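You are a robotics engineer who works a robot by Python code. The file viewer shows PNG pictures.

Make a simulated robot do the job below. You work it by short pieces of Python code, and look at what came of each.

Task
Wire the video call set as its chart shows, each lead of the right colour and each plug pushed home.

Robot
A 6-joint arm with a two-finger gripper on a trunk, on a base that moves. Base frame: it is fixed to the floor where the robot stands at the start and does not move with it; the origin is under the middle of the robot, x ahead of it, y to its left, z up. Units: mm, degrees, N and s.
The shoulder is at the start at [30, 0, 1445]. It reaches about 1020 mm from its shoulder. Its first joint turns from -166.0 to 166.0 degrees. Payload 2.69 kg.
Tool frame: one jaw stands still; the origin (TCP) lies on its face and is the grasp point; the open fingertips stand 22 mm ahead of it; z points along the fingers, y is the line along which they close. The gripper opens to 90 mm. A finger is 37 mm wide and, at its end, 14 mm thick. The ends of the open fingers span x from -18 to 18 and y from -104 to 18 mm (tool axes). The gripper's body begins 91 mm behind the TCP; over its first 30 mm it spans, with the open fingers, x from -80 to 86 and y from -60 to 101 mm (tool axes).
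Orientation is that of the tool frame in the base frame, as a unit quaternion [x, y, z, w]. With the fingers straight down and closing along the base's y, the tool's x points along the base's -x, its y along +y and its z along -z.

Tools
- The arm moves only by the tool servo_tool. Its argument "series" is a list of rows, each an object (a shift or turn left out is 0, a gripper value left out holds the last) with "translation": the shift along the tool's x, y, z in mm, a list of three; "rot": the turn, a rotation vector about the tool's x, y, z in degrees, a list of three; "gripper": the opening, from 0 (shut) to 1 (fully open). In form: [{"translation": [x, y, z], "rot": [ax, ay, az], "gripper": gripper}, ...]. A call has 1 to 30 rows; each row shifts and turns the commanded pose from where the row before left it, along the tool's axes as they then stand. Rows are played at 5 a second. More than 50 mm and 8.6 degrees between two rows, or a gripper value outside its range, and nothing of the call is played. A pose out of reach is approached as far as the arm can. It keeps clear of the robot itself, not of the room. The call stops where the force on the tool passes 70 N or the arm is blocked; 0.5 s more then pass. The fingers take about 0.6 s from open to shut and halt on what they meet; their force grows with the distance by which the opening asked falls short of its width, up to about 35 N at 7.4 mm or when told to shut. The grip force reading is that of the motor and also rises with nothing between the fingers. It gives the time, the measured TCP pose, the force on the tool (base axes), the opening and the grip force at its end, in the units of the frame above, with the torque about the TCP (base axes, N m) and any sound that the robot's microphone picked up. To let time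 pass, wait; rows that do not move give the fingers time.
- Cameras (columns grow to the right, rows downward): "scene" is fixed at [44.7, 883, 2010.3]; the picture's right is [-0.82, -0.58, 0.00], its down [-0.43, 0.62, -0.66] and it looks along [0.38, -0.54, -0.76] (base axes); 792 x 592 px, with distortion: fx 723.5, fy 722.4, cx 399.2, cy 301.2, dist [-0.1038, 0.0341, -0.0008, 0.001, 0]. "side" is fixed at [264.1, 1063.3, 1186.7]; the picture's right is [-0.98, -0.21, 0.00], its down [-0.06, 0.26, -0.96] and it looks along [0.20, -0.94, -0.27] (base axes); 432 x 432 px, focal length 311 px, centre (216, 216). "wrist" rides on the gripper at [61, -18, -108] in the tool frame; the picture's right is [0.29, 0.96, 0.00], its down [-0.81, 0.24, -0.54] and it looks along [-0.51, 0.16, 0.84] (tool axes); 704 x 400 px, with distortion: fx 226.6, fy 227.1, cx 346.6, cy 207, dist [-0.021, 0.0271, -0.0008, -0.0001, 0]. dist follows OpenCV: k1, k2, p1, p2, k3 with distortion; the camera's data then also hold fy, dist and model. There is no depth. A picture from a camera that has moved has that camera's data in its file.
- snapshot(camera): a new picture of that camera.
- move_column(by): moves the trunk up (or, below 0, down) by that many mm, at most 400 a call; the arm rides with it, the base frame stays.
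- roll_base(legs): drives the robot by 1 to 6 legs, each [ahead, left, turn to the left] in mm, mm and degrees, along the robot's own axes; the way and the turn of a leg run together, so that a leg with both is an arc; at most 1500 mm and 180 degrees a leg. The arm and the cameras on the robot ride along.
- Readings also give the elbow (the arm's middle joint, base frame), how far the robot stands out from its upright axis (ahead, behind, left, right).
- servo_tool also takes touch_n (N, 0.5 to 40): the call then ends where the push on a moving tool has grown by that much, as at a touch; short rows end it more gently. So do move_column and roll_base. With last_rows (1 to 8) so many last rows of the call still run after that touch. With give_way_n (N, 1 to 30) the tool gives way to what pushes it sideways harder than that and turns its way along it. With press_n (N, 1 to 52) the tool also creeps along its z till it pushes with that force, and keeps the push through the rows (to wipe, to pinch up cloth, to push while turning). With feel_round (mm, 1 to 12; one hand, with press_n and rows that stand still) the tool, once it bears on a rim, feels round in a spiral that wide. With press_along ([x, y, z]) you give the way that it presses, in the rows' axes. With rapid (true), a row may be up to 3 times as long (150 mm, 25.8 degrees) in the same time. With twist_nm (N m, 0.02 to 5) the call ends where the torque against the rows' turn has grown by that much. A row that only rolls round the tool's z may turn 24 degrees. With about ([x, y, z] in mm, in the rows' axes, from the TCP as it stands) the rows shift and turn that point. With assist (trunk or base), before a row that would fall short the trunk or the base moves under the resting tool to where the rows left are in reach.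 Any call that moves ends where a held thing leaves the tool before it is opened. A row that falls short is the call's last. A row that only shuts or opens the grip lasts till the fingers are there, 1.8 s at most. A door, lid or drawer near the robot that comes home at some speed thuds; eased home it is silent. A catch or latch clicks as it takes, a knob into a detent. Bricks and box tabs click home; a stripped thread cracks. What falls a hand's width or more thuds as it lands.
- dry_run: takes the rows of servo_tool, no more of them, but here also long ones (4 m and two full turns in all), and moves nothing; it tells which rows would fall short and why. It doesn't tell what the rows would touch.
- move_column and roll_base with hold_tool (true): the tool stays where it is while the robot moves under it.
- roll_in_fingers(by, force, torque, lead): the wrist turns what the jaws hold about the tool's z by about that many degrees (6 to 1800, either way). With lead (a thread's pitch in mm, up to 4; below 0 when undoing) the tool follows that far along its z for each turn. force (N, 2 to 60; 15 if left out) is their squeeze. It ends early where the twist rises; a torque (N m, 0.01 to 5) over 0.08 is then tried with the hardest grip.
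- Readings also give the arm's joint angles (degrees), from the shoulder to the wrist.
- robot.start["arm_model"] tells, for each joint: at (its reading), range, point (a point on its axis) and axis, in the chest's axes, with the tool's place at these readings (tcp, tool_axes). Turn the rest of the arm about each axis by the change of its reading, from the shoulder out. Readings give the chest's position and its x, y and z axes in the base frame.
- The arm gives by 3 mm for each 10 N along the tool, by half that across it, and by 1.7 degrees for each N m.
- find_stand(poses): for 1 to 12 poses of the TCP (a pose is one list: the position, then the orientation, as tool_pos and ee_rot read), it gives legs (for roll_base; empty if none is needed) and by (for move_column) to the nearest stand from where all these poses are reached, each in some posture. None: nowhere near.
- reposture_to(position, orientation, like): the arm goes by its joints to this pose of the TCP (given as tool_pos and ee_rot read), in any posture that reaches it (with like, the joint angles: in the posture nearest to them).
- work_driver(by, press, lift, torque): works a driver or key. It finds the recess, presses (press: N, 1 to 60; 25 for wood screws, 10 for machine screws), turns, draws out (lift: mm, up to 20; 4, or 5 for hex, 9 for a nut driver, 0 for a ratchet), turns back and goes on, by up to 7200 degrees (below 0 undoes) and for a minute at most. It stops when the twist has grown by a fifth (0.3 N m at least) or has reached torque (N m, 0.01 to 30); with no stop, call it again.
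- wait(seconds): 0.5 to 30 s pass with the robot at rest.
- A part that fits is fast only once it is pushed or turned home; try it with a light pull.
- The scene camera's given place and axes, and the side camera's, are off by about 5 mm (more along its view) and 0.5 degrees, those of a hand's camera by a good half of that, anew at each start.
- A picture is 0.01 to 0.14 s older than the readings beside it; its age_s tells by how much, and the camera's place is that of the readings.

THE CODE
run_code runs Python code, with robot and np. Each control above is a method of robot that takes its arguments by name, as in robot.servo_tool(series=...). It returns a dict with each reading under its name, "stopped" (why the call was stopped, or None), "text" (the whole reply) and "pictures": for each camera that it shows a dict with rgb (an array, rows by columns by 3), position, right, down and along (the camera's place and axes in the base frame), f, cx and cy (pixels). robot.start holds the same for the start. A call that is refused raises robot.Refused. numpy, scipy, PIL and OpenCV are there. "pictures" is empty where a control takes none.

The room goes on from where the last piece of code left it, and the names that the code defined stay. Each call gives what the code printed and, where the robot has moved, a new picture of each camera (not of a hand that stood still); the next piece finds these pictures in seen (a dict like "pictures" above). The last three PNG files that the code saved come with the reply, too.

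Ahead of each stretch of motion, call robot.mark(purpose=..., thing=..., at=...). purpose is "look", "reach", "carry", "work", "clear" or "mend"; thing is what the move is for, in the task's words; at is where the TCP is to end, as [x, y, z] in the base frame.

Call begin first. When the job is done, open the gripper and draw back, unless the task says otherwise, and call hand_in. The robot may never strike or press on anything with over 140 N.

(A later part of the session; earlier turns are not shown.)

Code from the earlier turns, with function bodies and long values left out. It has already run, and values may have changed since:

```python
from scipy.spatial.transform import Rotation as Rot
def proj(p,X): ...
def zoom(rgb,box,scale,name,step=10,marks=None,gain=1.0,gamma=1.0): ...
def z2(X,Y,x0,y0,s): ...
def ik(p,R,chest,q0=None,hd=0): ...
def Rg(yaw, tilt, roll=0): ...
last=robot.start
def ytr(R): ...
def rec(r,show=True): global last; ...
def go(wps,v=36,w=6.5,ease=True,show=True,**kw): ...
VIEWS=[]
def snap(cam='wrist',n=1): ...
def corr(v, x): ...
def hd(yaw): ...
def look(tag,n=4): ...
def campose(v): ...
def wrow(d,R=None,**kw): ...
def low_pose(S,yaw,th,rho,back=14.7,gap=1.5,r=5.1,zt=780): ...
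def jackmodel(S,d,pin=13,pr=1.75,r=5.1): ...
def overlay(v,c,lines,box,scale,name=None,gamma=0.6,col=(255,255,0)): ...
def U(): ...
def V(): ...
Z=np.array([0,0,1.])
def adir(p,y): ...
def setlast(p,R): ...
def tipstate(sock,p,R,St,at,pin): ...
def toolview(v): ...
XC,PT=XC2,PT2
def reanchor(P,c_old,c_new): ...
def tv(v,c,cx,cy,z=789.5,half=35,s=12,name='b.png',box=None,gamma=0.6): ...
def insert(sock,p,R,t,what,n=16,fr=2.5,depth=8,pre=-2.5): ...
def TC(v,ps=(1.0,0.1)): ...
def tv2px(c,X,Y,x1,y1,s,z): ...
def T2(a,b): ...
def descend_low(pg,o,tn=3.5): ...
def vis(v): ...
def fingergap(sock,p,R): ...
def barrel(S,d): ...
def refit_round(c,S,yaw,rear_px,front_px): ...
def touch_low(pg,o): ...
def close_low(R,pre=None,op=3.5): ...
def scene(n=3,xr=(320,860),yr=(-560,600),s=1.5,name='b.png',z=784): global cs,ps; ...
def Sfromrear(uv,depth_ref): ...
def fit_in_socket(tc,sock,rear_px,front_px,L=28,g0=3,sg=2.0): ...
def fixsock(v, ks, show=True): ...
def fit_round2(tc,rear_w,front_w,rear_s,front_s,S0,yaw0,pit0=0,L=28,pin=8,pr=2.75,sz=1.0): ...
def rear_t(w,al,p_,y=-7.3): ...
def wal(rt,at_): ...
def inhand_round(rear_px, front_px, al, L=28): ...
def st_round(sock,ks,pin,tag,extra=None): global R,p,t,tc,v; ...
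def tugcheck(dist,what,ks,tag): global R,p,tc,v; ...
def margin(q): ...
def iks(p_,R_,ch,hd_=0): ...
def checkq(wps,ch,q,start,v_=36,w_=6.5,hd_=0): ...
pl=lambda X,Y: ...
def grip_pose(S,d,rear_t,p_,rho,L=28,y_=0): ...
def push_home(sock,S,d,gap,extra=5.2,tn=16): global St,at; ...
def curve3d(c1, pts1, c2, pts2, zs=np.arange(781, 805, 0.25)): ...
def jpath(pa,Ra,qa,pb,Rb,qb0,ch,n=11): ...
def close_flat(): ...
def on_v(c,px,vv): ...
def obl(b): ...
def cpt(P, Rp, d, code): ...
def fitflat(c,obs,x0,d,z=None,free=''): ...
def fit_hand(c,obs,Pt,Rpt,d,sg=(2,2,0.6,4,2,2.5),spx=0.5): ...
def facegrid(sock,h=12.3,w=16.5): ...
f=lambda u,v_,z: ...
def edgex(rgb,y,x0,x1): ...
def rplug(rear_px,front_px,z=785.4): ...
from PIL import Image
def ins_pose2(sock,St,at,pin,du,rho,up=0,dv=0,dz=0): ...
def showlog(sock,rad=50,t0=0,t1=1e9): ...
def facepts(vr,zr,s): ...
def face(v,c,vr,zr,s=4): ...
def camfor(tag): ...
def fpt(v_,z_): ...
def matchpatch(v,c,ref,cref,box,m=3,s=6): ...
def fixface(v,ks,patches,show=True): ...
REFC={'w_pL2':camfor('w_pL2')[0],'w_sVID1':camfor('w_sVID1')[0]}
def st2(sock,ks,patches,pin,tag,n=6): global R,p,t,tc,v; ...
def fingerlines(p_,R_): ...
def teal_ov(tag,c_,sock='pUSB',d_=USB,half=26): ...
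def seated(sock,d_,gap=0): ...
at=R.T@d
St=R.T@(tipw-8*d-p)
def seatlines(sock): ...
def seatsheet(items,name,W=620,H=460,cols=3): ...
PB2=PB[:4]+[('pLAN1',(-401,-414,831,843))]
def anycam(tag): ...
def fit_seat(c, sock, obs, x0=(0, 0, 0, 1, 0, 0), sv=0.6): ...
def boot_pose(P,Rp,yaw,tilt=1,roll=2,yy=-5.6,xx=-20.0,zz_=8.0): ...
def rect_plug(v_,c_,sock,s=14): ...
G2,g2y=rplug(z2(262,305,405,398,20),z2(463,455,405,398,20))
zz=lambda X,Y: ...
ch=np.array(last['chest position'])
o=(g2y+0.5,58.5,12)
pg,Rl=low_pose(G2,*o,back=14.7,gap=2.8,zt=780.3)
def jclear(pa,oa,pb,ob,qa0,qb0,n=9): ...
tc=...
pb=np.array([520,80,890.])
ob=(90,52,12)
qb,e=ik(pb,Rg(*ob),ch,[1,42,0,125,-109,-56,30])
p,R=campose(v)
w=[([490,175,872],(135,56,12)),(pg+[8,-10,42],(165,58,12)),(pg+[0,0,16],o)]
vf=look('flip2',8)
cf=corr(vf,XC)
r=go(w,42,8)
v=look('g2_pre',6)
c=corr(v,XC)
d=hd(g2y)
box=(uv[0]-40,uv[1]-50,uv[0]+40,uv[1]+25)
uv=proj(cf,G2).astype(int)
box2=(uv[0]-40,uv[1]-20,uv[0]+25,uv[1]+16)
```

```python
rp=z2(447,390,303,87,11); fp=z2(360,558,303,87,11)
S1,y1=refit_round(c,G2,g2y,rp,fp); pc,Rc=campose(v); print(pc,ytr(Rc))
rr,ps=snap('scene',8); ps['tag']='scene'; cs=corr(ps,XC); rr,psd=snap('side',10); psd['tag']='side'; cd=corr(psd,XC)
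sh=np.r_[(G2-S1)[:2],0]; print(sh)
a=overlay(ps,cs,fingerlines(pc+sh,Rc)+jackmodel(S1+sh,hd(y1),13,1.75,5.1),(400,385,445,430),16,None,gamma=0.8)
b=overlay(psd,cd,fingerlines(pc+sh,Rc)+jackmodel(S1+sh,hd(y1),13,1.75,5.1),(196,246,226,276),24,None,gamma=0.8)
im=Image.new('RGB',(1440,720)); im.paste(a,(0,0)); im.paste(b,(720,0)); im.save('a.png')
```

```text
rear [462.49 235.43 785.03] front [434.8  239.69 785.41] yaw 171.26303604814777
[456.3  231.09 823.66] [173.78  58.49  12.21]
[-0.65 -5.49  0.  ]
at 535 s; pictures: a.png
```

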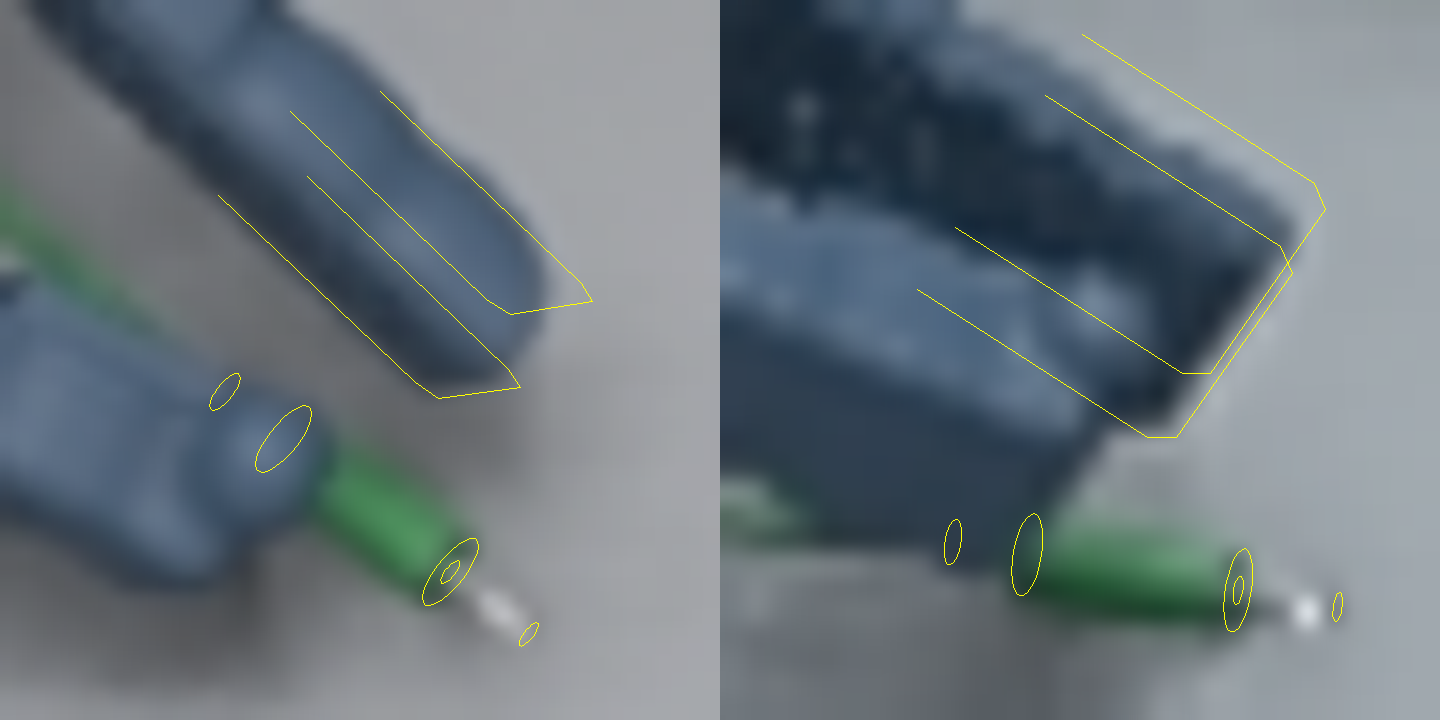

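```python
S=np.r_[S1[:2],785.4]; yw=172.2; o=(yw,58.5,12)
pg,Rl=low_pose(S,*o,back=17.5,gap=2.8,zt=780.0); print(pg)
setlast(pc,Rc)
robot.mark(purpose='reach',thing='green lead, second plug',at=pg.tolist())
r=touch_low(pg,o)
v=look('g2_low'); c=toolview(v); p,R=campose(v); print(p,ytr(R))
zoom(v['rgb'],(290,125,390,200),10,'a.png')
```

```text
[460.68 232.68 806.67]
t 537.4 pos [461.7, 231.4, 805.2] ytr [172.2   58.63  11.76] F [0.8, 0.3, 2.3] T [0.09, -0.03, -0.04] w 15.6 ff 0.1 stop stopped in row 9: the force on the tool changed by as much as was asked; the commanded pose now lies on the row's line, as far along as the tool got
   q [-31.2, 69.5, 0.0, 77.3, -152.9, -88.3, 30.5]
   > joints allow a turn about the tool's z of: [140.0, -200.0]
   > stopped in row 9: the force on the tool changed by as much as was asked; the commanded pose now lies on the row's line, as far along as the tool got
[462.39 231.94 804.89] [172.05  58.67  11.79]
at 537 s; pictures: scene, wrist, side, a.png
```

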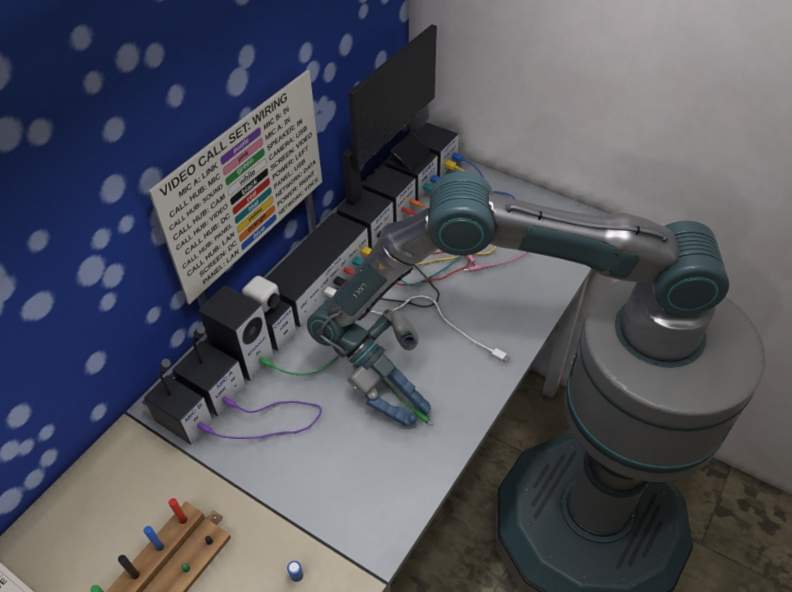

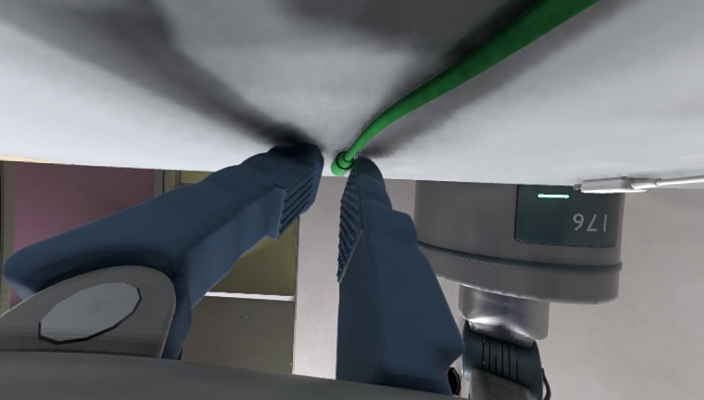

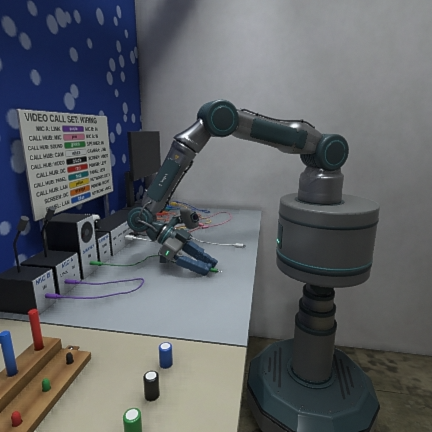

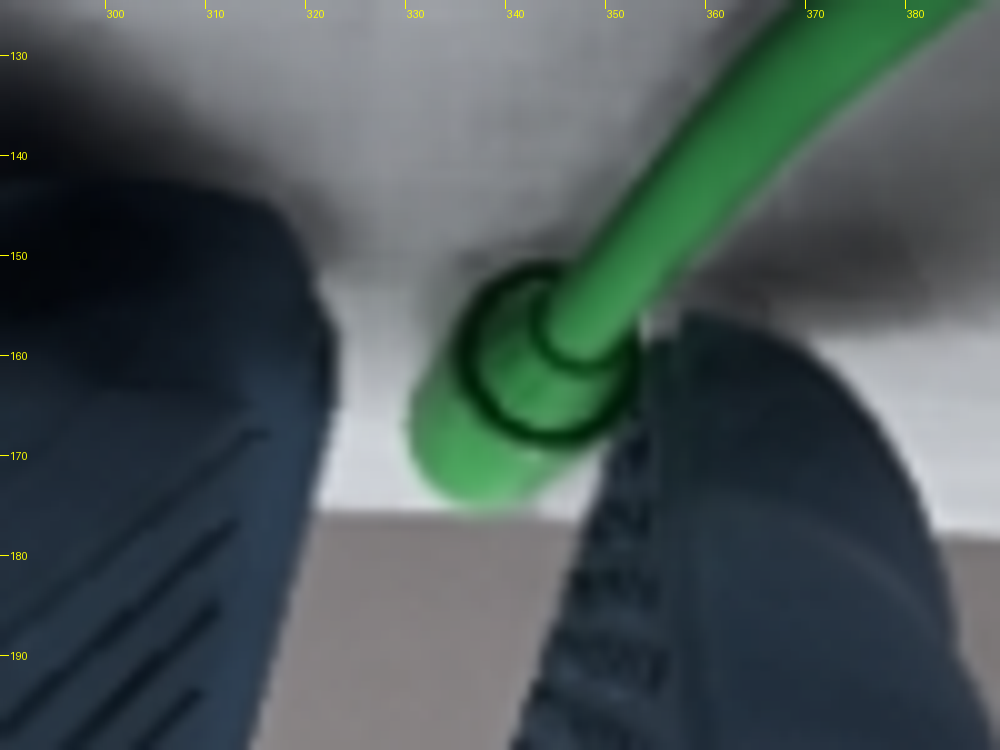

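```python
r=close_low(R,pre=[wrow(1.3*hd(yw),R)])
v=look('g2_closed',6); c=toolview(v); p,R=campose(v); print(p,ytr(R))
zoom(v['rgb'],(300,135,380,195),12,'a.png')
rr,psd=snap('side',10); psd['tag']='side'; cd=corr(psd,XC)
overlay(psd,cd,fingerlines(p+sh,R)+jackmodel(S1+sh,hd(y1),13,1.75,5.1),(196,250,226,280),24,'b.png',gamma=0.8)
```

```text
t 539.1 pos [461.1, 231.9, 802.6] ytr [172.17  59.29  11.86] F [-1.1, -0.5, 8.0] T [-0.04, 0.14, 0.0] w 8.1 ff 23.3 stop None
   q [-31.1, 69.9, 0.0, 77.2, -152.8, -88.6, 30.4]
   > mean force: [-0.83, -0.44, 8.41]
   > joints allow a turn about the tool's z of: [140.0, -200.0]
[460.9  230.94 802.68] [172.12  59.04  11.87]
at 539 s; pictures: scene, wrist, side, a.png, b.png
```

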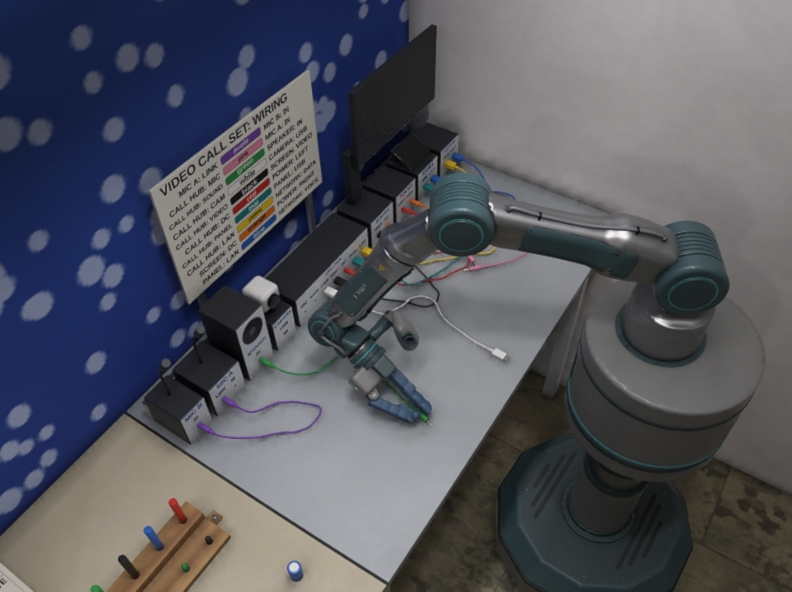

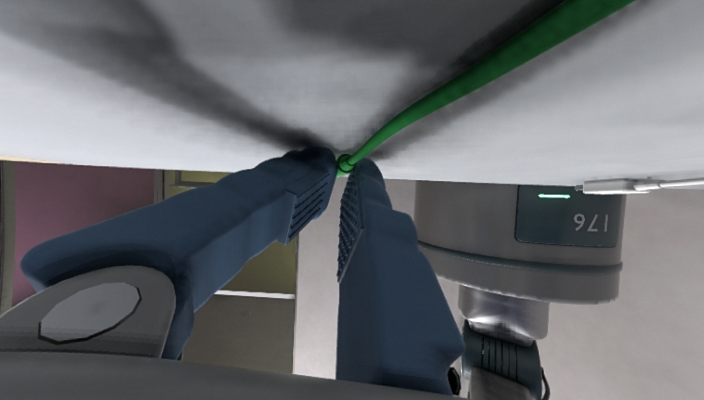

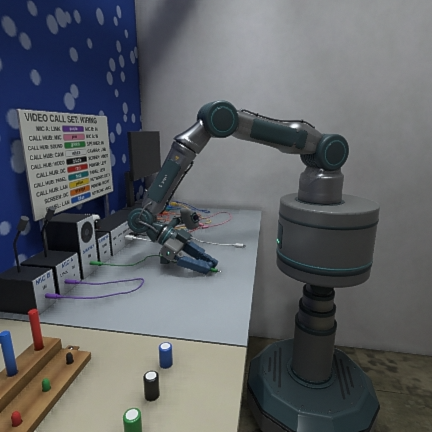

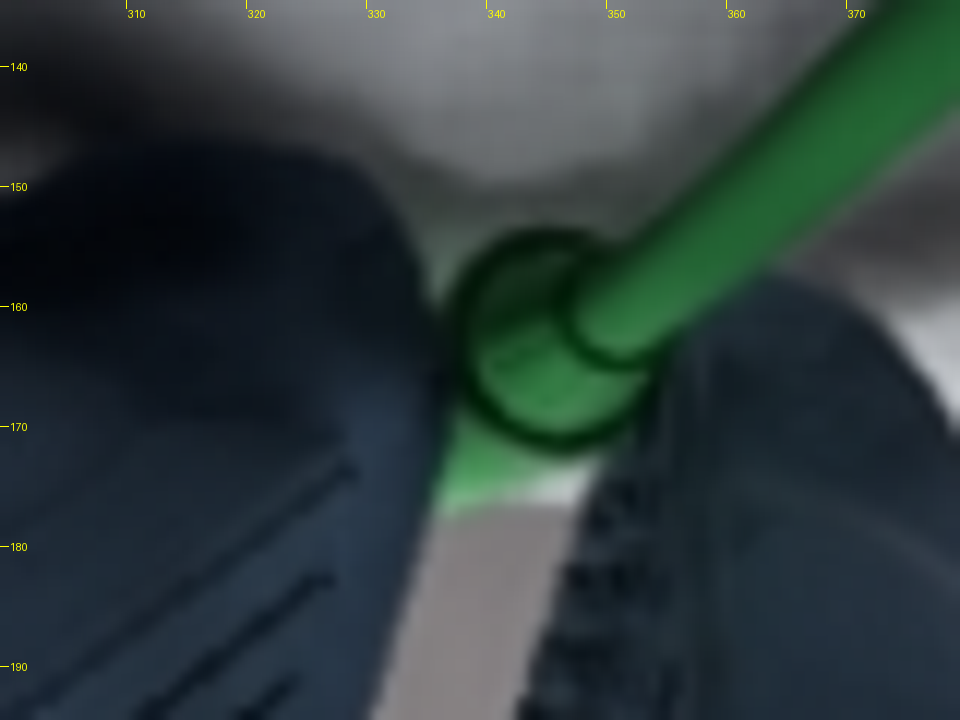

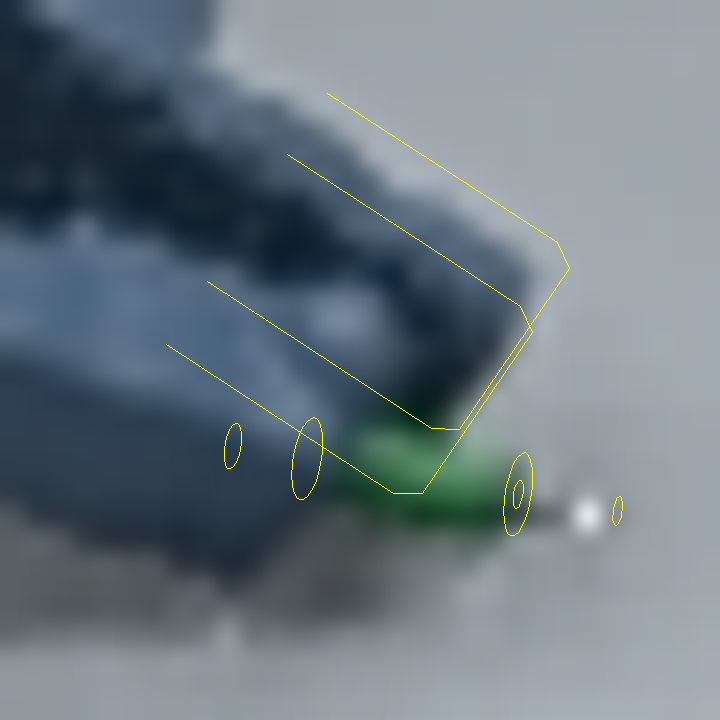

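```python
St_o2,at_o2=St.copy(),at.copy()
rt=R.T@(S-28*hd(yw)-p); al=wal(rt,adir(58.5,-3))[1]+0.3; print(rt,al)
St,at=inhand_round(z2(558,340,300,135,12),z2(440,415,300,135,12),al)
pp_,oo=ins_pose2('hSND',St,at,13,-9,10,up=0.5); print(pp_,oo,fingergap('hSND',pp_,Rg(*oo))-22)
w=[(p+[1,0,26],(172,58,12)),([520,215,866],(125,58,12)),([625,170,862],(62,58,12)),(pp_-[26,0,-4],oo),(pp_-[2,0,0],oo)]
_=checkq(w,ch,np.array(last['joint angles']),(p,R),32,7)
```

```text
[14.09 -8.57  7.35] -0.79
rear [15.56 -5.87  8.88] p,y [57.8 -4.9] w,al (np.float64(17.9), np.float64(-0.79), np.float64(57.8))
[748.29 135.15 832.87] [ 7.48 59.13  9.92] 0.8464000574519943
0 [461. 231. 818. 172.  58.  12.] [ -32.   68.    0.   78. -153.  -89.   31.] 0.0 (np.float64(20.7), 'cam', 'table')
1 [468. 230. 843. 168.  58.  12.] [ -30.   65.    0.   80. -151.  -88.   33.] 0.0 (np.float64(46.3), 'cam', 'table')
2 [476. 228. 851. 162.  58.  12.] [ -28.   63.    0.   83. -147.  -87.   35.] 0.0 (np.float64(54.9), 'cam', 'table')
3 [483. 226. 857. 155.  58.  12.] [ -26.   62.    0.   85. -144.  -84.   36.] 0.0 (np.float64(60.2), 'cam', 'table')
4 [491. 224. 860. 148.  58.  12.] [ -24.   60.    0.   88. -140.  -82.   37.] 0.0 (np.float64(63.9), 'cam', 'table')
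5 [499. 221. 863. 141.  58.  12.] [ -22.   59.    0.   91. -136.  -79.   38.] 0.0 (np.float64(66.5), 'cam', 'table')
6 [507. 219. 865. 135.  58.  12.] [ -20.   58.    0.   94. -132.  -76.   38.] 0.0 (np.float64(68.4), 'cam', 'table')
7 [516. 216. 866. 128.  58.  12.] [ -18.   57.    0.   97. -127.  -73.   39.] 0.0 (np.float64(69.4), 'cam', 'table')
8 [526. 213. 866. 121.  58.  12.] [ -17.   56.    0.  100. -122.  -70.   38.] 0.0 (np.float64(69.5), 'cam', 'table')
9 [536. 209. 866. 114.  58.  12.] [ -15.   55.    0.  103. -118.  -67.   38.] 0.0 (np.float64(69.3), 'cam', 'table')
10 [546. 205. 866. 108.  58.  12.] [ -14.   54.    0.  105. -112.  -65.   37.] 0.0 (np.float64(69.1), 'cam', 'table')
11 [557. 200. 865. 101.  58.  12.] [ -13.   53.    0.  108. -106.  -62.   36.] 0.0 (np.float64(68.8), 'cam', 'table')
12 [569. 195. 865.  94.  58.  12.] [ -12.   52.    0.  111. -100.  -60.   34.] 0.0 (np.float64(68.4), 'cam', 'table')
13 [580. 189. 864.  87.  58.  12.] [-11.  52.   0. 113. -94. -58.  32.] 0.0 (np.float64(67.9), 'cam', 'table')
14 [592. 184. 864.  81.  58.  12.] [-10.  51.   0. 115. -86. -57.  30.] 0.0 (np.float64(67.4), 'cam', 'table')
15 [604. 179. 863.  74.  58.  12.] [-10.  51.   0. 118. -79. -56.  28.] 0.0 (np.float64(66.8), 'cam', 'table')
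16 [616. 174. 863.  67.  58.  12.] [-10.  50.   0. 119. -70. -55.  26.] 0.0 (np.float64(66.1), 'cam', 'table')
17 [627. 169. 862.  61.  58.  12.] [-11.  50.   0. 121. -62. -54.  23.] 0.0 (np.float64(65.3), 'cam', 'table')
18 [637. 165. 861.  54.  58.  12.] [-12.  50.   0. 123. -53. -54.  21.] 0.0 (np.float64(64.0), 'cam', 'table')
19 [645. 160. 859.  47.  58.  12.] [-14.  50.   0. 125. -43. -55.  18.] 0.0 (np.float64(62.3), 'cam', 'table')
20 [652. 156. 857.  40.  58.  11.] [-16.  50.   0. 126. -33. -55.  16.] 0.0 (np.float64(60.3), 'cam', 'table')
21 [659. 152. 855.  34.  58.  11.] [-18.  50.   0. 127. -23. -56.  15.] 0.0 (np.float64(57.8), 'cam', 'table')
22 [667. 147. 852.  27.  59.  11.] [-20.  50.   0. 127. -13. -57.  13.] 0.0 (np.float64(55.0), 'cam', 'table')
23 [676. 143. 849.  20.  59.  11.] [-23.  51.   0. 126.  -4. -56.  13.] 0.0 (np.float64(51.6), 'cam', 'table')
24 [689. 139. 845.  13.  59.  10.] [-25.  52.   0. 124.   6. -56.  11.] 0.0 (np.float64(47.2), 'cam', 'table')
25 [714. 135. 839.   8.  59.  10.] [-26.  54.   0. 120.  13. -53.  10.] 0.0 (np.float64(40.3), 'cam', 'table')
26 [737. 135. 834.   7.  59.  10.] [-25.  55.   0. 116.  13. -51.   9.] 0.0 (np.float64(36.1), 'cam', 'table')
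27 [746. 135. 833.   7.  59.  10.] [-24.  55.   0. 114.  13. -50.   9.] 0.0 (np.float64(34.6), 'cam', 'table')
at 539 s; pictures: none, as the robot has not moved
```

```python
setlast(p,R)
robot.mark(purpose='carry',thing='green lead, second plug to CALL HUB: SOUND',at=pp_.tolist())
r=go(w,32,7)
v=look('g2_front',10); c=corr(v,XC)
VW={x['tag']:x for x in VIEWS}
ims=[face(v,c,(330,-20),(778,875),2.7)]
for tg in ('w_hCAM1','w_hCAM2','w_hVID1','w_hDC1','w_spk1','w_spk2','hPAN1'):
    c_,ks_=camfor(tg); print(tg,ks_)
    if c_ is not None: REFC[tg]=c_; ims.append(face(VW[tg],c_,(330,-20),(778,875),2.7))
    else: ims.append(ims[0]*0)
im=np.hstack([np.vstack(ims[:4]),np.vstack(ims[4:8])]); Image.fromarray((255*(im/255.)**0.7).astype(np.uint8)).save('a.png')
zoom(v['rgb'],(300,135,380,195),12,'b.png')
```

```text
t 545.2 pos [746.9, 136.6, 833.2] ytr [ 7.84 59.74  9.95] F [0.8, -0.7, 0.7] T [0.02, 0.02, 0.01] w 8.1 ff 23.7 stop None
   q [-24.0, 55.0, 0.0, 115.2, 11.7, -50.8, 9.2]
   > joints allow a turn about the tool's z of: [160.0, -180.0]
   rows 28 err [0.61 1.45 0.33] [0.37 0.62 0.03]
w_hCAM1 []
w_hCAM2 ['cam', 'spk', 'hCAM', 'hPAN', 'micA', 'link']
w_hVID1 ['hVID', 'cam', 'spk']
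w_hDC1 ['hSND', 'hMIC', 'cam', 'hLAN']
w_spk1 ['micA', 'cam', 'hMIC']
w_spk2 ['micA', 'cam', 'hMIC']
hPAN1 ['hPAN', 'hSND', 'hMIC']
at 545 s; pictures: scene, wrist, side, a.png, b.png
```

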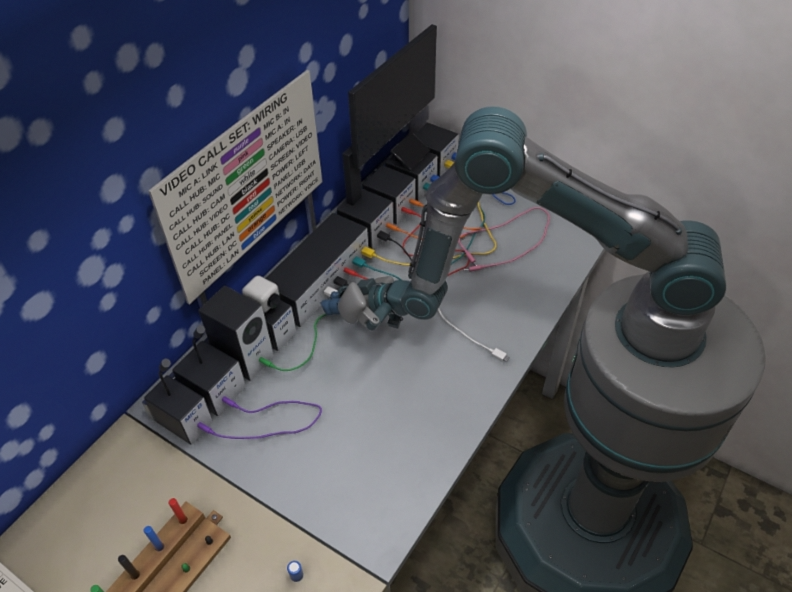

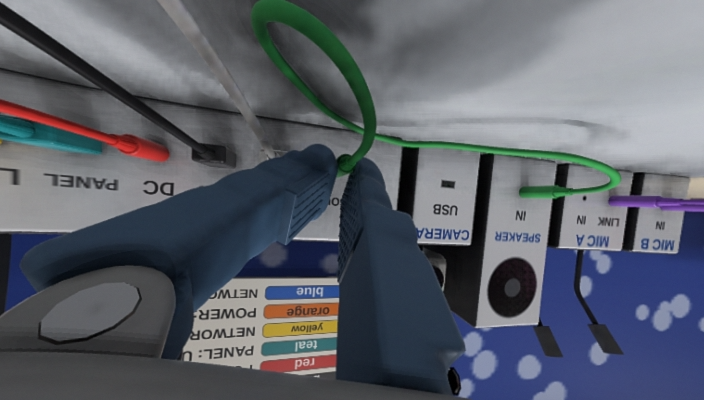

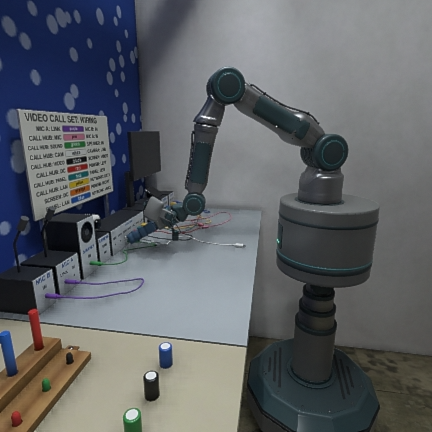

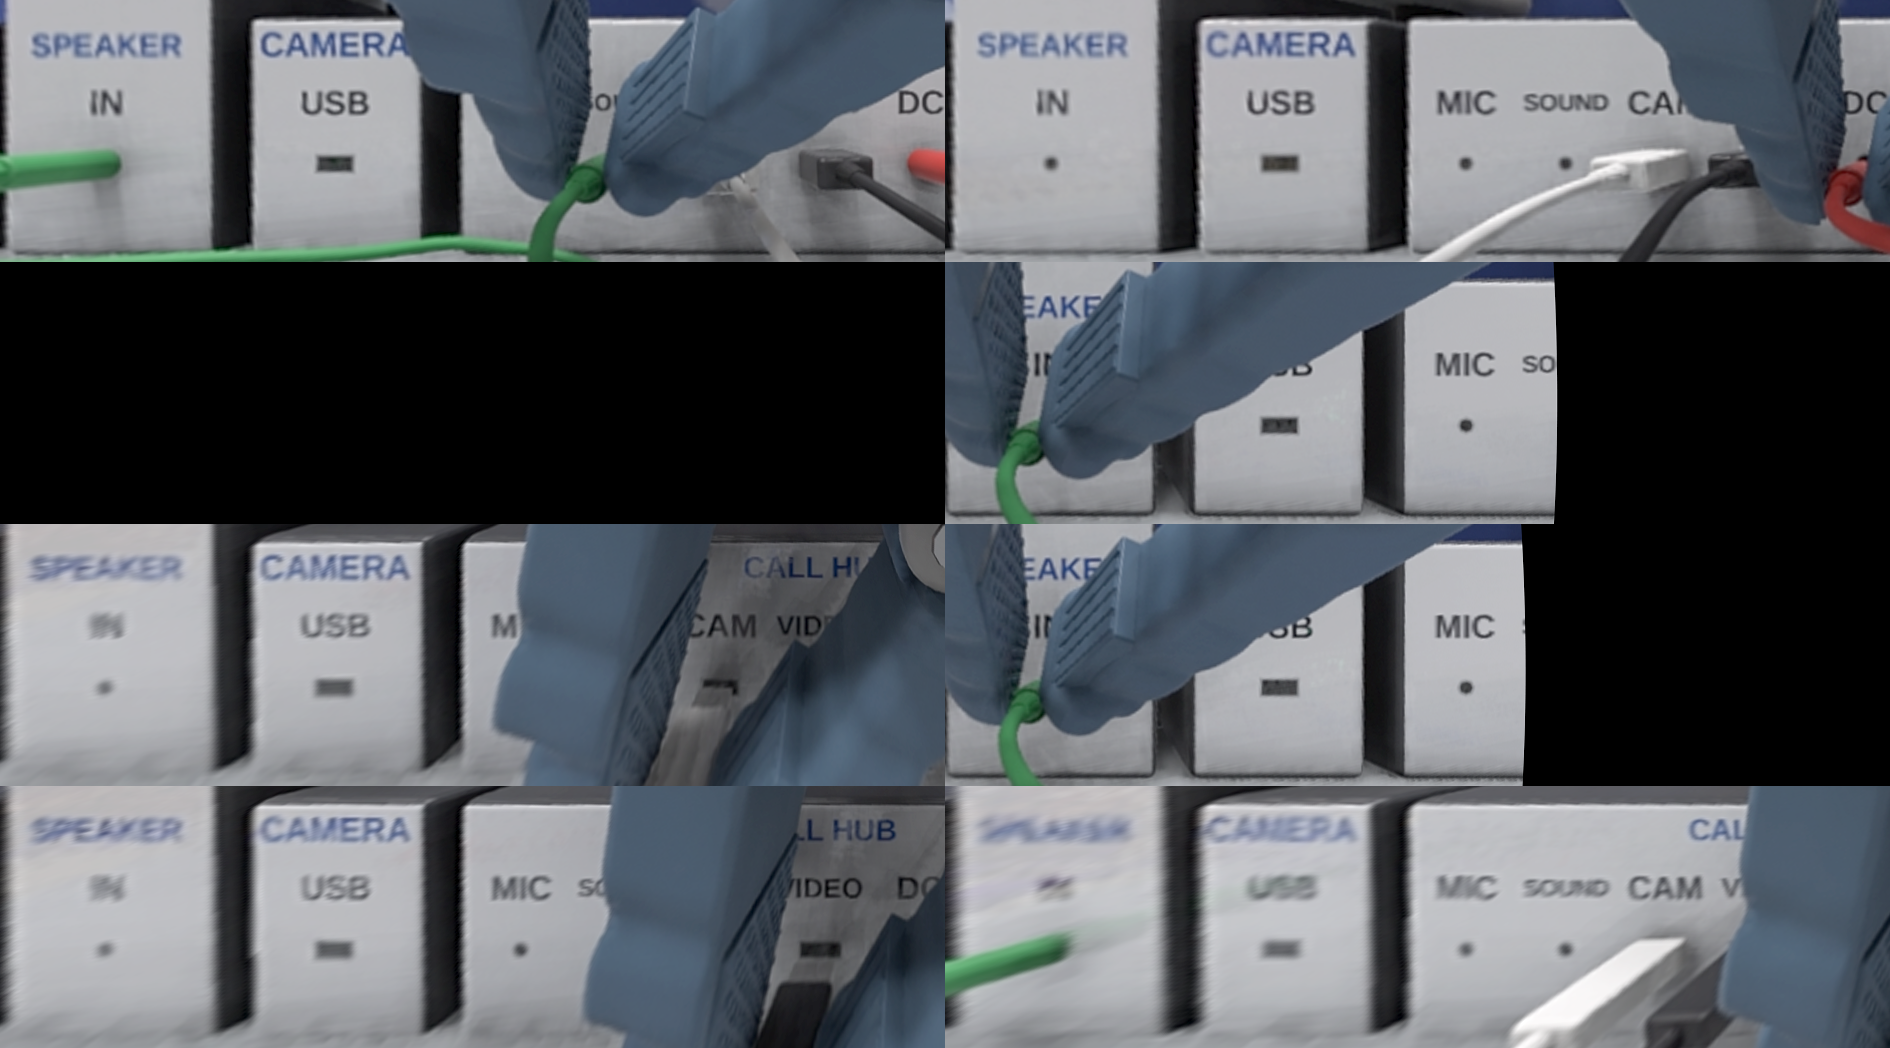

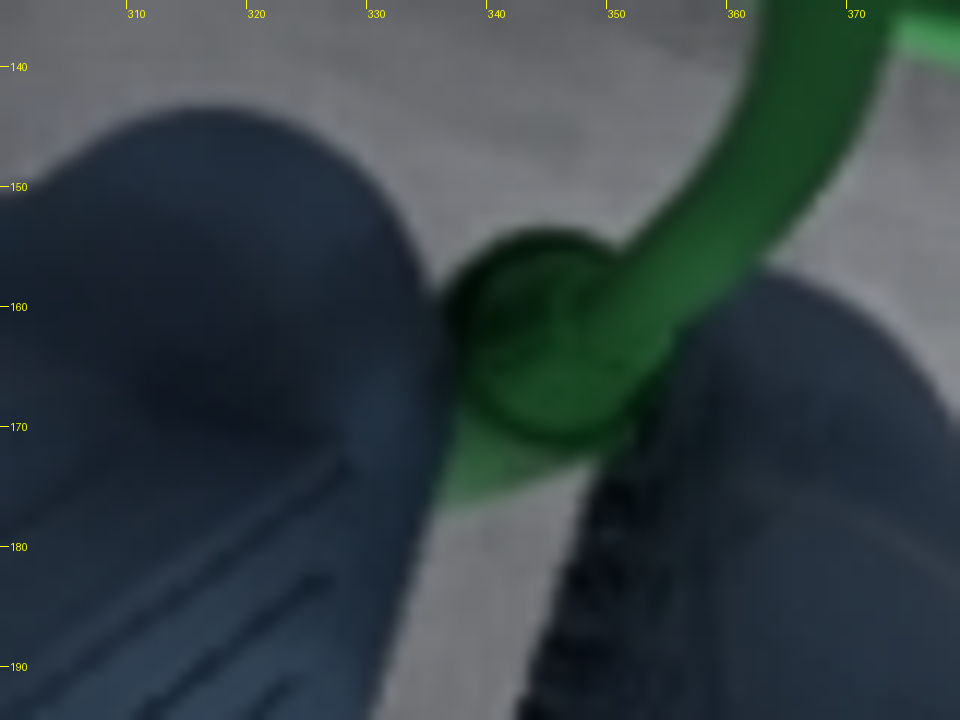

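```python
PE=[('w_hDC1',(221,192,831,843)),('w_hDC1',(110,101,832,841)),('w_hDC1',(-2,-17,831,843)),('w_hDC1',(316,262,853,866))]
p,R,tc=fixface(v,['cam','micA'],PE); setlast(p,R)
c=toolview(v)
a=overlay(v,c,jackmodel(St_o2,at_o2,8,2.75,5.1)[:2],(325,148,362,184),24,None,gamma=0.45)
b=overlay(VW['o2_in3'],toolview(VW['o2_in3']),jackmodel(St_o2,at_o2,8,2.75,5.1)[:2],(325,148,362,184),24,None,gamma=0.45)
im=Image.new('RGB',(888*2,864)); im.paste(a,(0,0)); im.paste(b,(888,0)); im.save('a.png')
p_,R_,c_=fixface(VW['o2_in3'],[],PB2); print('orange2 at home, front in tool',R_.T@(PT['pR']-p_),St_o2,at_o2, 'px',proj(toolview(VW['o2_in3']),R_.T@(PT['pR']-p_)),proj(c,St_o2))
print(tipstate('hSND',p,R,St,at,13),St,at,proj(c,St))
```

```text
[(np.float64(0.18), np.float64(-0.03), 0.98), (np.float64(0.08), np.float64(0.0), 0.84), (np.float64(-0.06), np.float64(-0.01), 0.87), (np.float64(0.3), np.float64(0.02), 0.98)] [745.23 135.8  833.67] [ 7.76 59.68  9.98]
[(np.float64(-0.07), np.float64(0.11), 0.95), (np.float64(-0.06), np.float64(-0.03), 0.95), (np.float64(0.01), np.float64(0.03), 0.97), (np.float64(0.1), np.float64(-0.05), 0.95), (np.float64(-0.08), np.float64(-0.01), 0.97)] [ 786.4  -256.38  833.22] [ 9.4  59.66 12.1 ]
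orange2 at home, front in tool [ 0.51 -9.71 32.78] [ 0.51 -9.07 32.25] [-0.52 -0.11  0.84] px [333.99 168.54] [334.88 169.11]
(array([-11.85,   0.94,   1.18]), array([0.18, 1.04])) [ 0.68 -8.25 32.48] [-0.53 -0.08  0.84] [336.17 169.08]
at 545 s; pictures: a.png
```

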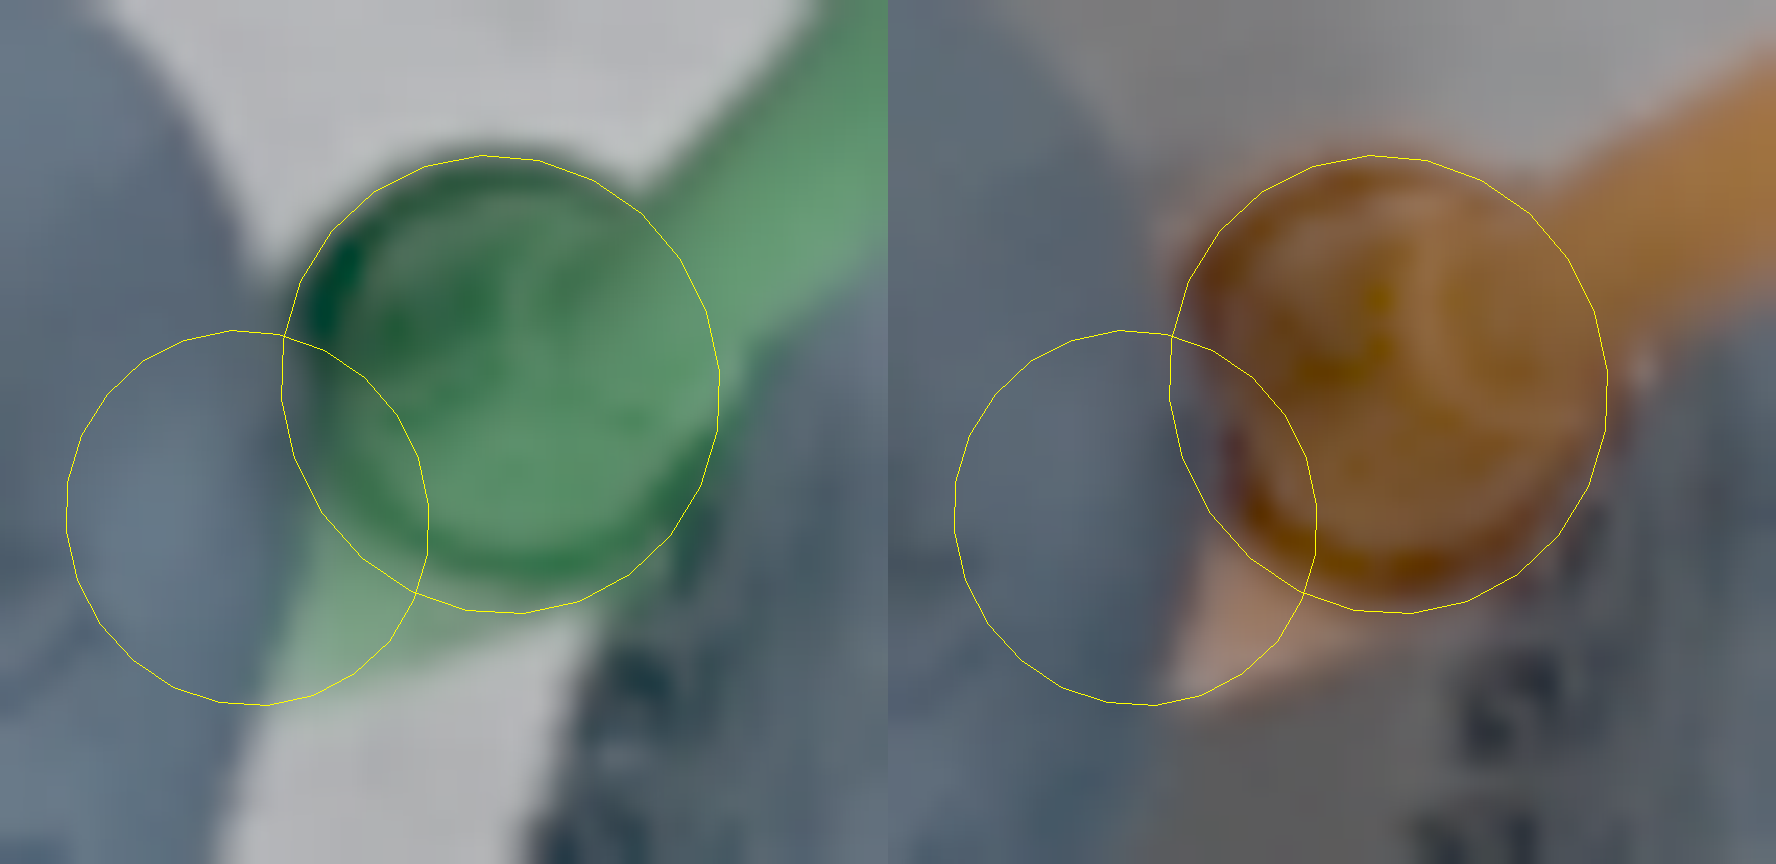

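```python
St,at=inhand_round(np.array([345.8,162.8]),np.array([334.9,168.5]),-0.6)
print(tipstate('hSND',p,R,St,at,13))
pn,on=ins_pose2('hSND',St,at,13,-3.0,10,up=0.3); print(pn,on)
r=go([(pn,on)],v=4,w=2,ease=True)
st2('hSND',['cam','micA'],PE,13,'g2_front3')
```

```text
rear [15.52 -5.97  8.97] p,y [58.1 -6.5] w,al (np.float64(17.91), np.float64(-0.6), np.float64(58.1))
(array([-11.75,  -0.27,   0.75]), array([-1.39,  0.47]))
[753.97 135.47 833.03] [ 9.12 59.5   9.9 ]
t 547.0 pos [754.7, 135.5, 834.1] ytr [ 8.89 59.46  9.76] F [-0.1, 0.1, 0.5] T [0.03, -0.03, 0.01] w 8.1 ff 22.8 stop None
   q [-23.0, 55.1, 0.0, 114.0, 9.5, -49.5, 9.3]
   > joints allow a turn about the tool's z of: [160.0, -180.0]
   rows 5 err [0.73 0.03 1.07] [-0.22 -0.04 -0.14]
[(np.float64(0.17), np.float64(0.01), 0.98), (np.float64(0.02), np.float64(-0.04), 0.84), (np.float64(-0.03), np.float64(0.03), 0.89), (np.float64(0.2), np.float64(0.0), 0.98)] [753.71 135.1  834.13] [ 8.94 59.43  9.83]
tip [-3.31 -0.51  1.06] [-0.17  0.24] fingergap 17.5
at 547 s; pictures: scene, wrist, side, a.png
```

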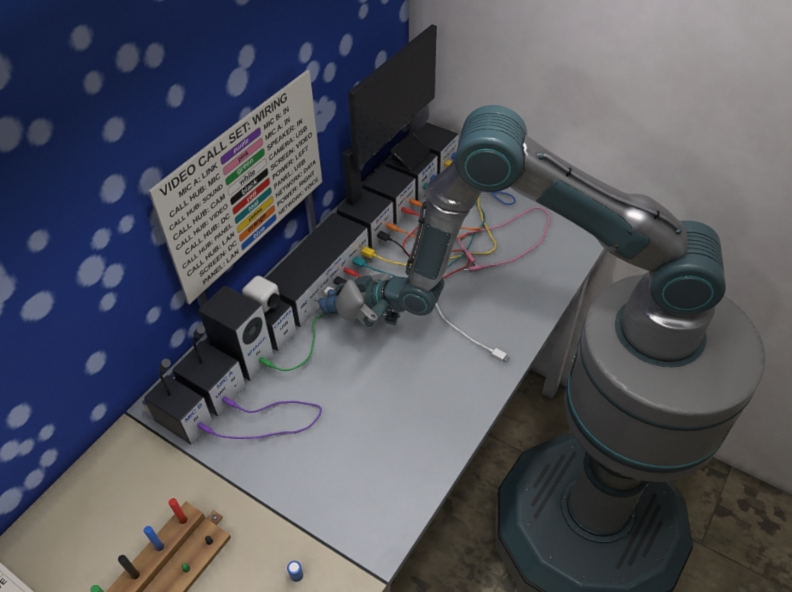

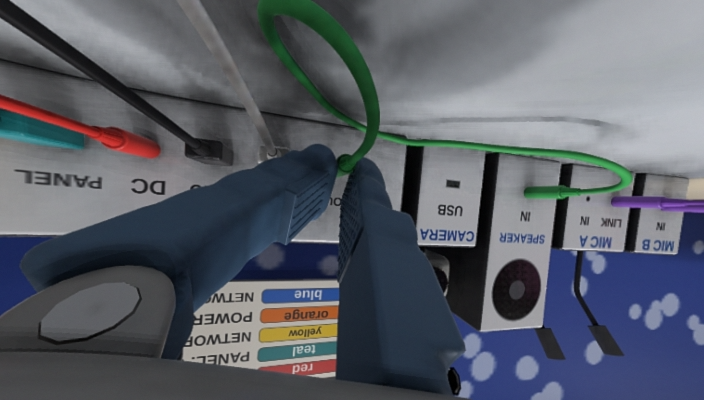

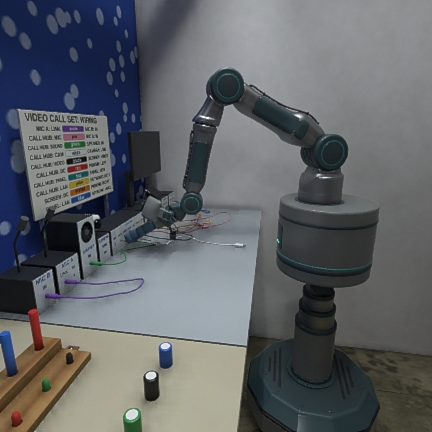

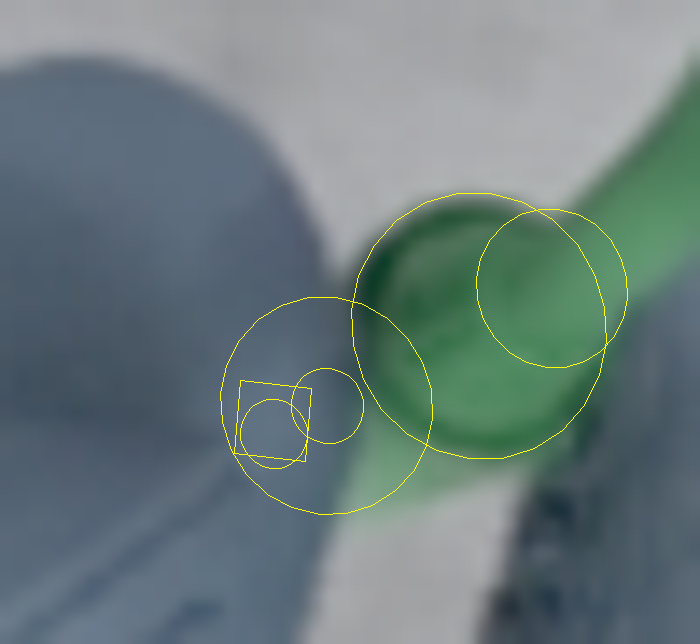

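```python
robot.mark(purpose='work',thing='green plug into CALL HUB: SOUND',at=(p+16*U()).tolist())
rows=[wrow(0.5*U()+0.45*V()-1.05*Z,R),wrow(0.8*U(),R)]+[wrow(1.6*U(),R)]*8
r=rec(robot.servo_tool(series=rows,touch_n=5.5))
st2('hSND',['cam','micA'],PE,13,'g2_in1')
```

```text
t 549.7 pos [767.1, 136.9, 831.9] ytr [ 8.83 59.45  9.67] F [-0.6, -0.1, -0.9] T [-0.06, 0.06, -0.05] w 7.5 ff 22.9 stop stopped in row 10: the force on the tool changed by as much as was asked; the commanded pose now lies on the row's line, as far along as the tool got
   q [-22.6, 55.8, 0.0, 111.8, 9.3, -47.9, 9.0]
   > joints allow a turn about the tool's z of: [160.0, -180.0]
   > stopped in row 10: the force on the tool changed by as much as was asked; the commanded pose now lies on the row's line, as far along as the tool got
[(np.float64(0.25), np.float64(0.04), 0.97), (np.float64(-0.14), np.float64(0.02), 0.56), (np.float64(-0.02), np.float64(-0.02), 0.89), (np.float64(0.37), np.float64(0.07), 0.98)] [765.81 136.11 832.75] [ 8.88 59.37  9.83]
tip [ 8.8  -0.05 -0.37] [-0.21  0.18] fingergap 5.4
at 550 s; pictures: scene, wrist, side, a.png
```

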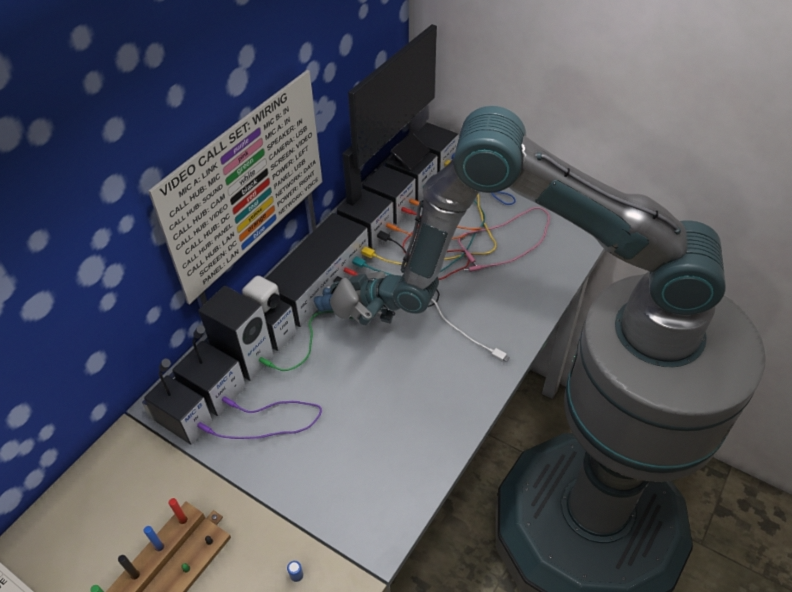

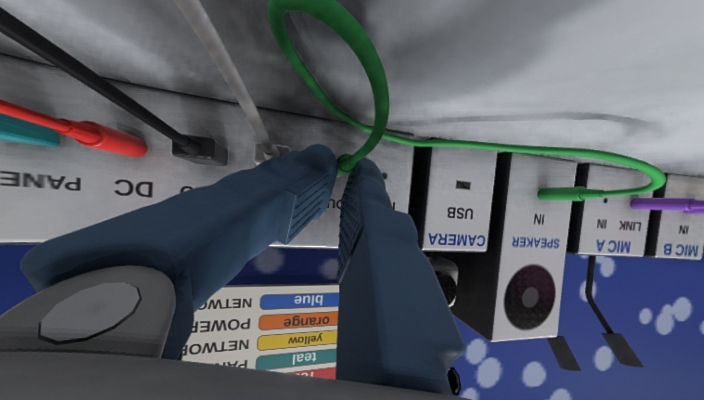

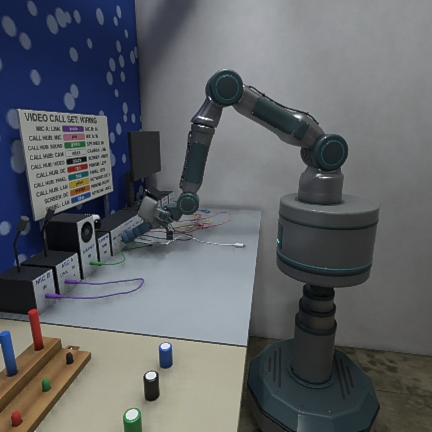

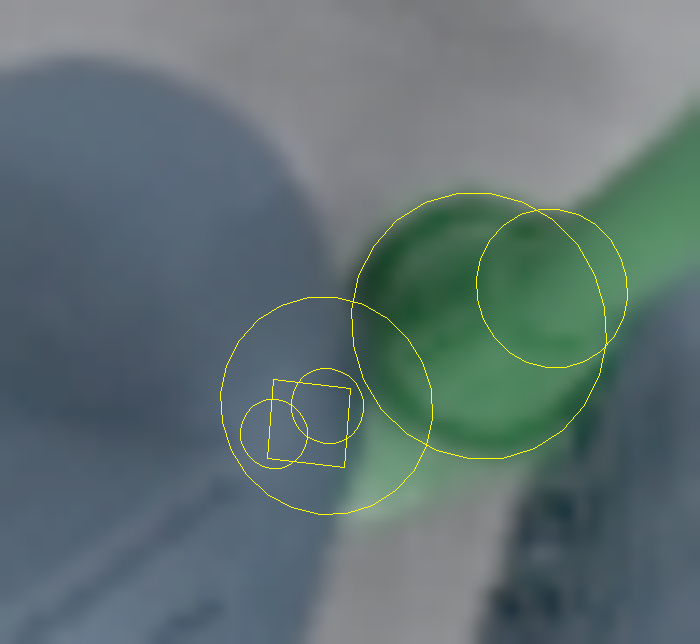

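```python
rows=[wrow(1.3*U()+0.06*Z,R)]*8
r=rec(robot.servo_tool(series=rows,touch_n=17))
st2('hSND',['cam','micA'],PE,13,'g2_in2')
```

```text
t 551.8 pos [770.9, 136.9, 832.0] ytr [ 8.91 59.1   9.64] F [-10.0, -1.6, 1.8] T [-0.03, 0.18, -0.07] w 7.5 ff 22.3 stop None
   q [-22.3, 56.1, 0.0, 110.5, 9.1, -46.5, 8.9]
   > joints allow a turn about the tool's z of: [160.0, -180.0]
   > heard: snap
[(np.float64(0.21), np.float64(-0.03), 0.98), (np.float64(0.05), np.float64(-0.16), 0.43), (np.float64(-0.01), np.float64(-0.01), 0.89), (np.float64(0.09), np.float64(-0.08), 0.97)] [771.48 136.85 832.57] [ 8.79 59.01  9.79]
tip [14.39  0.4  -0.79] [-0.24 -0.17] fingergap -0.4
at 552 s; pictures: scene, wrist, side, a.png
```

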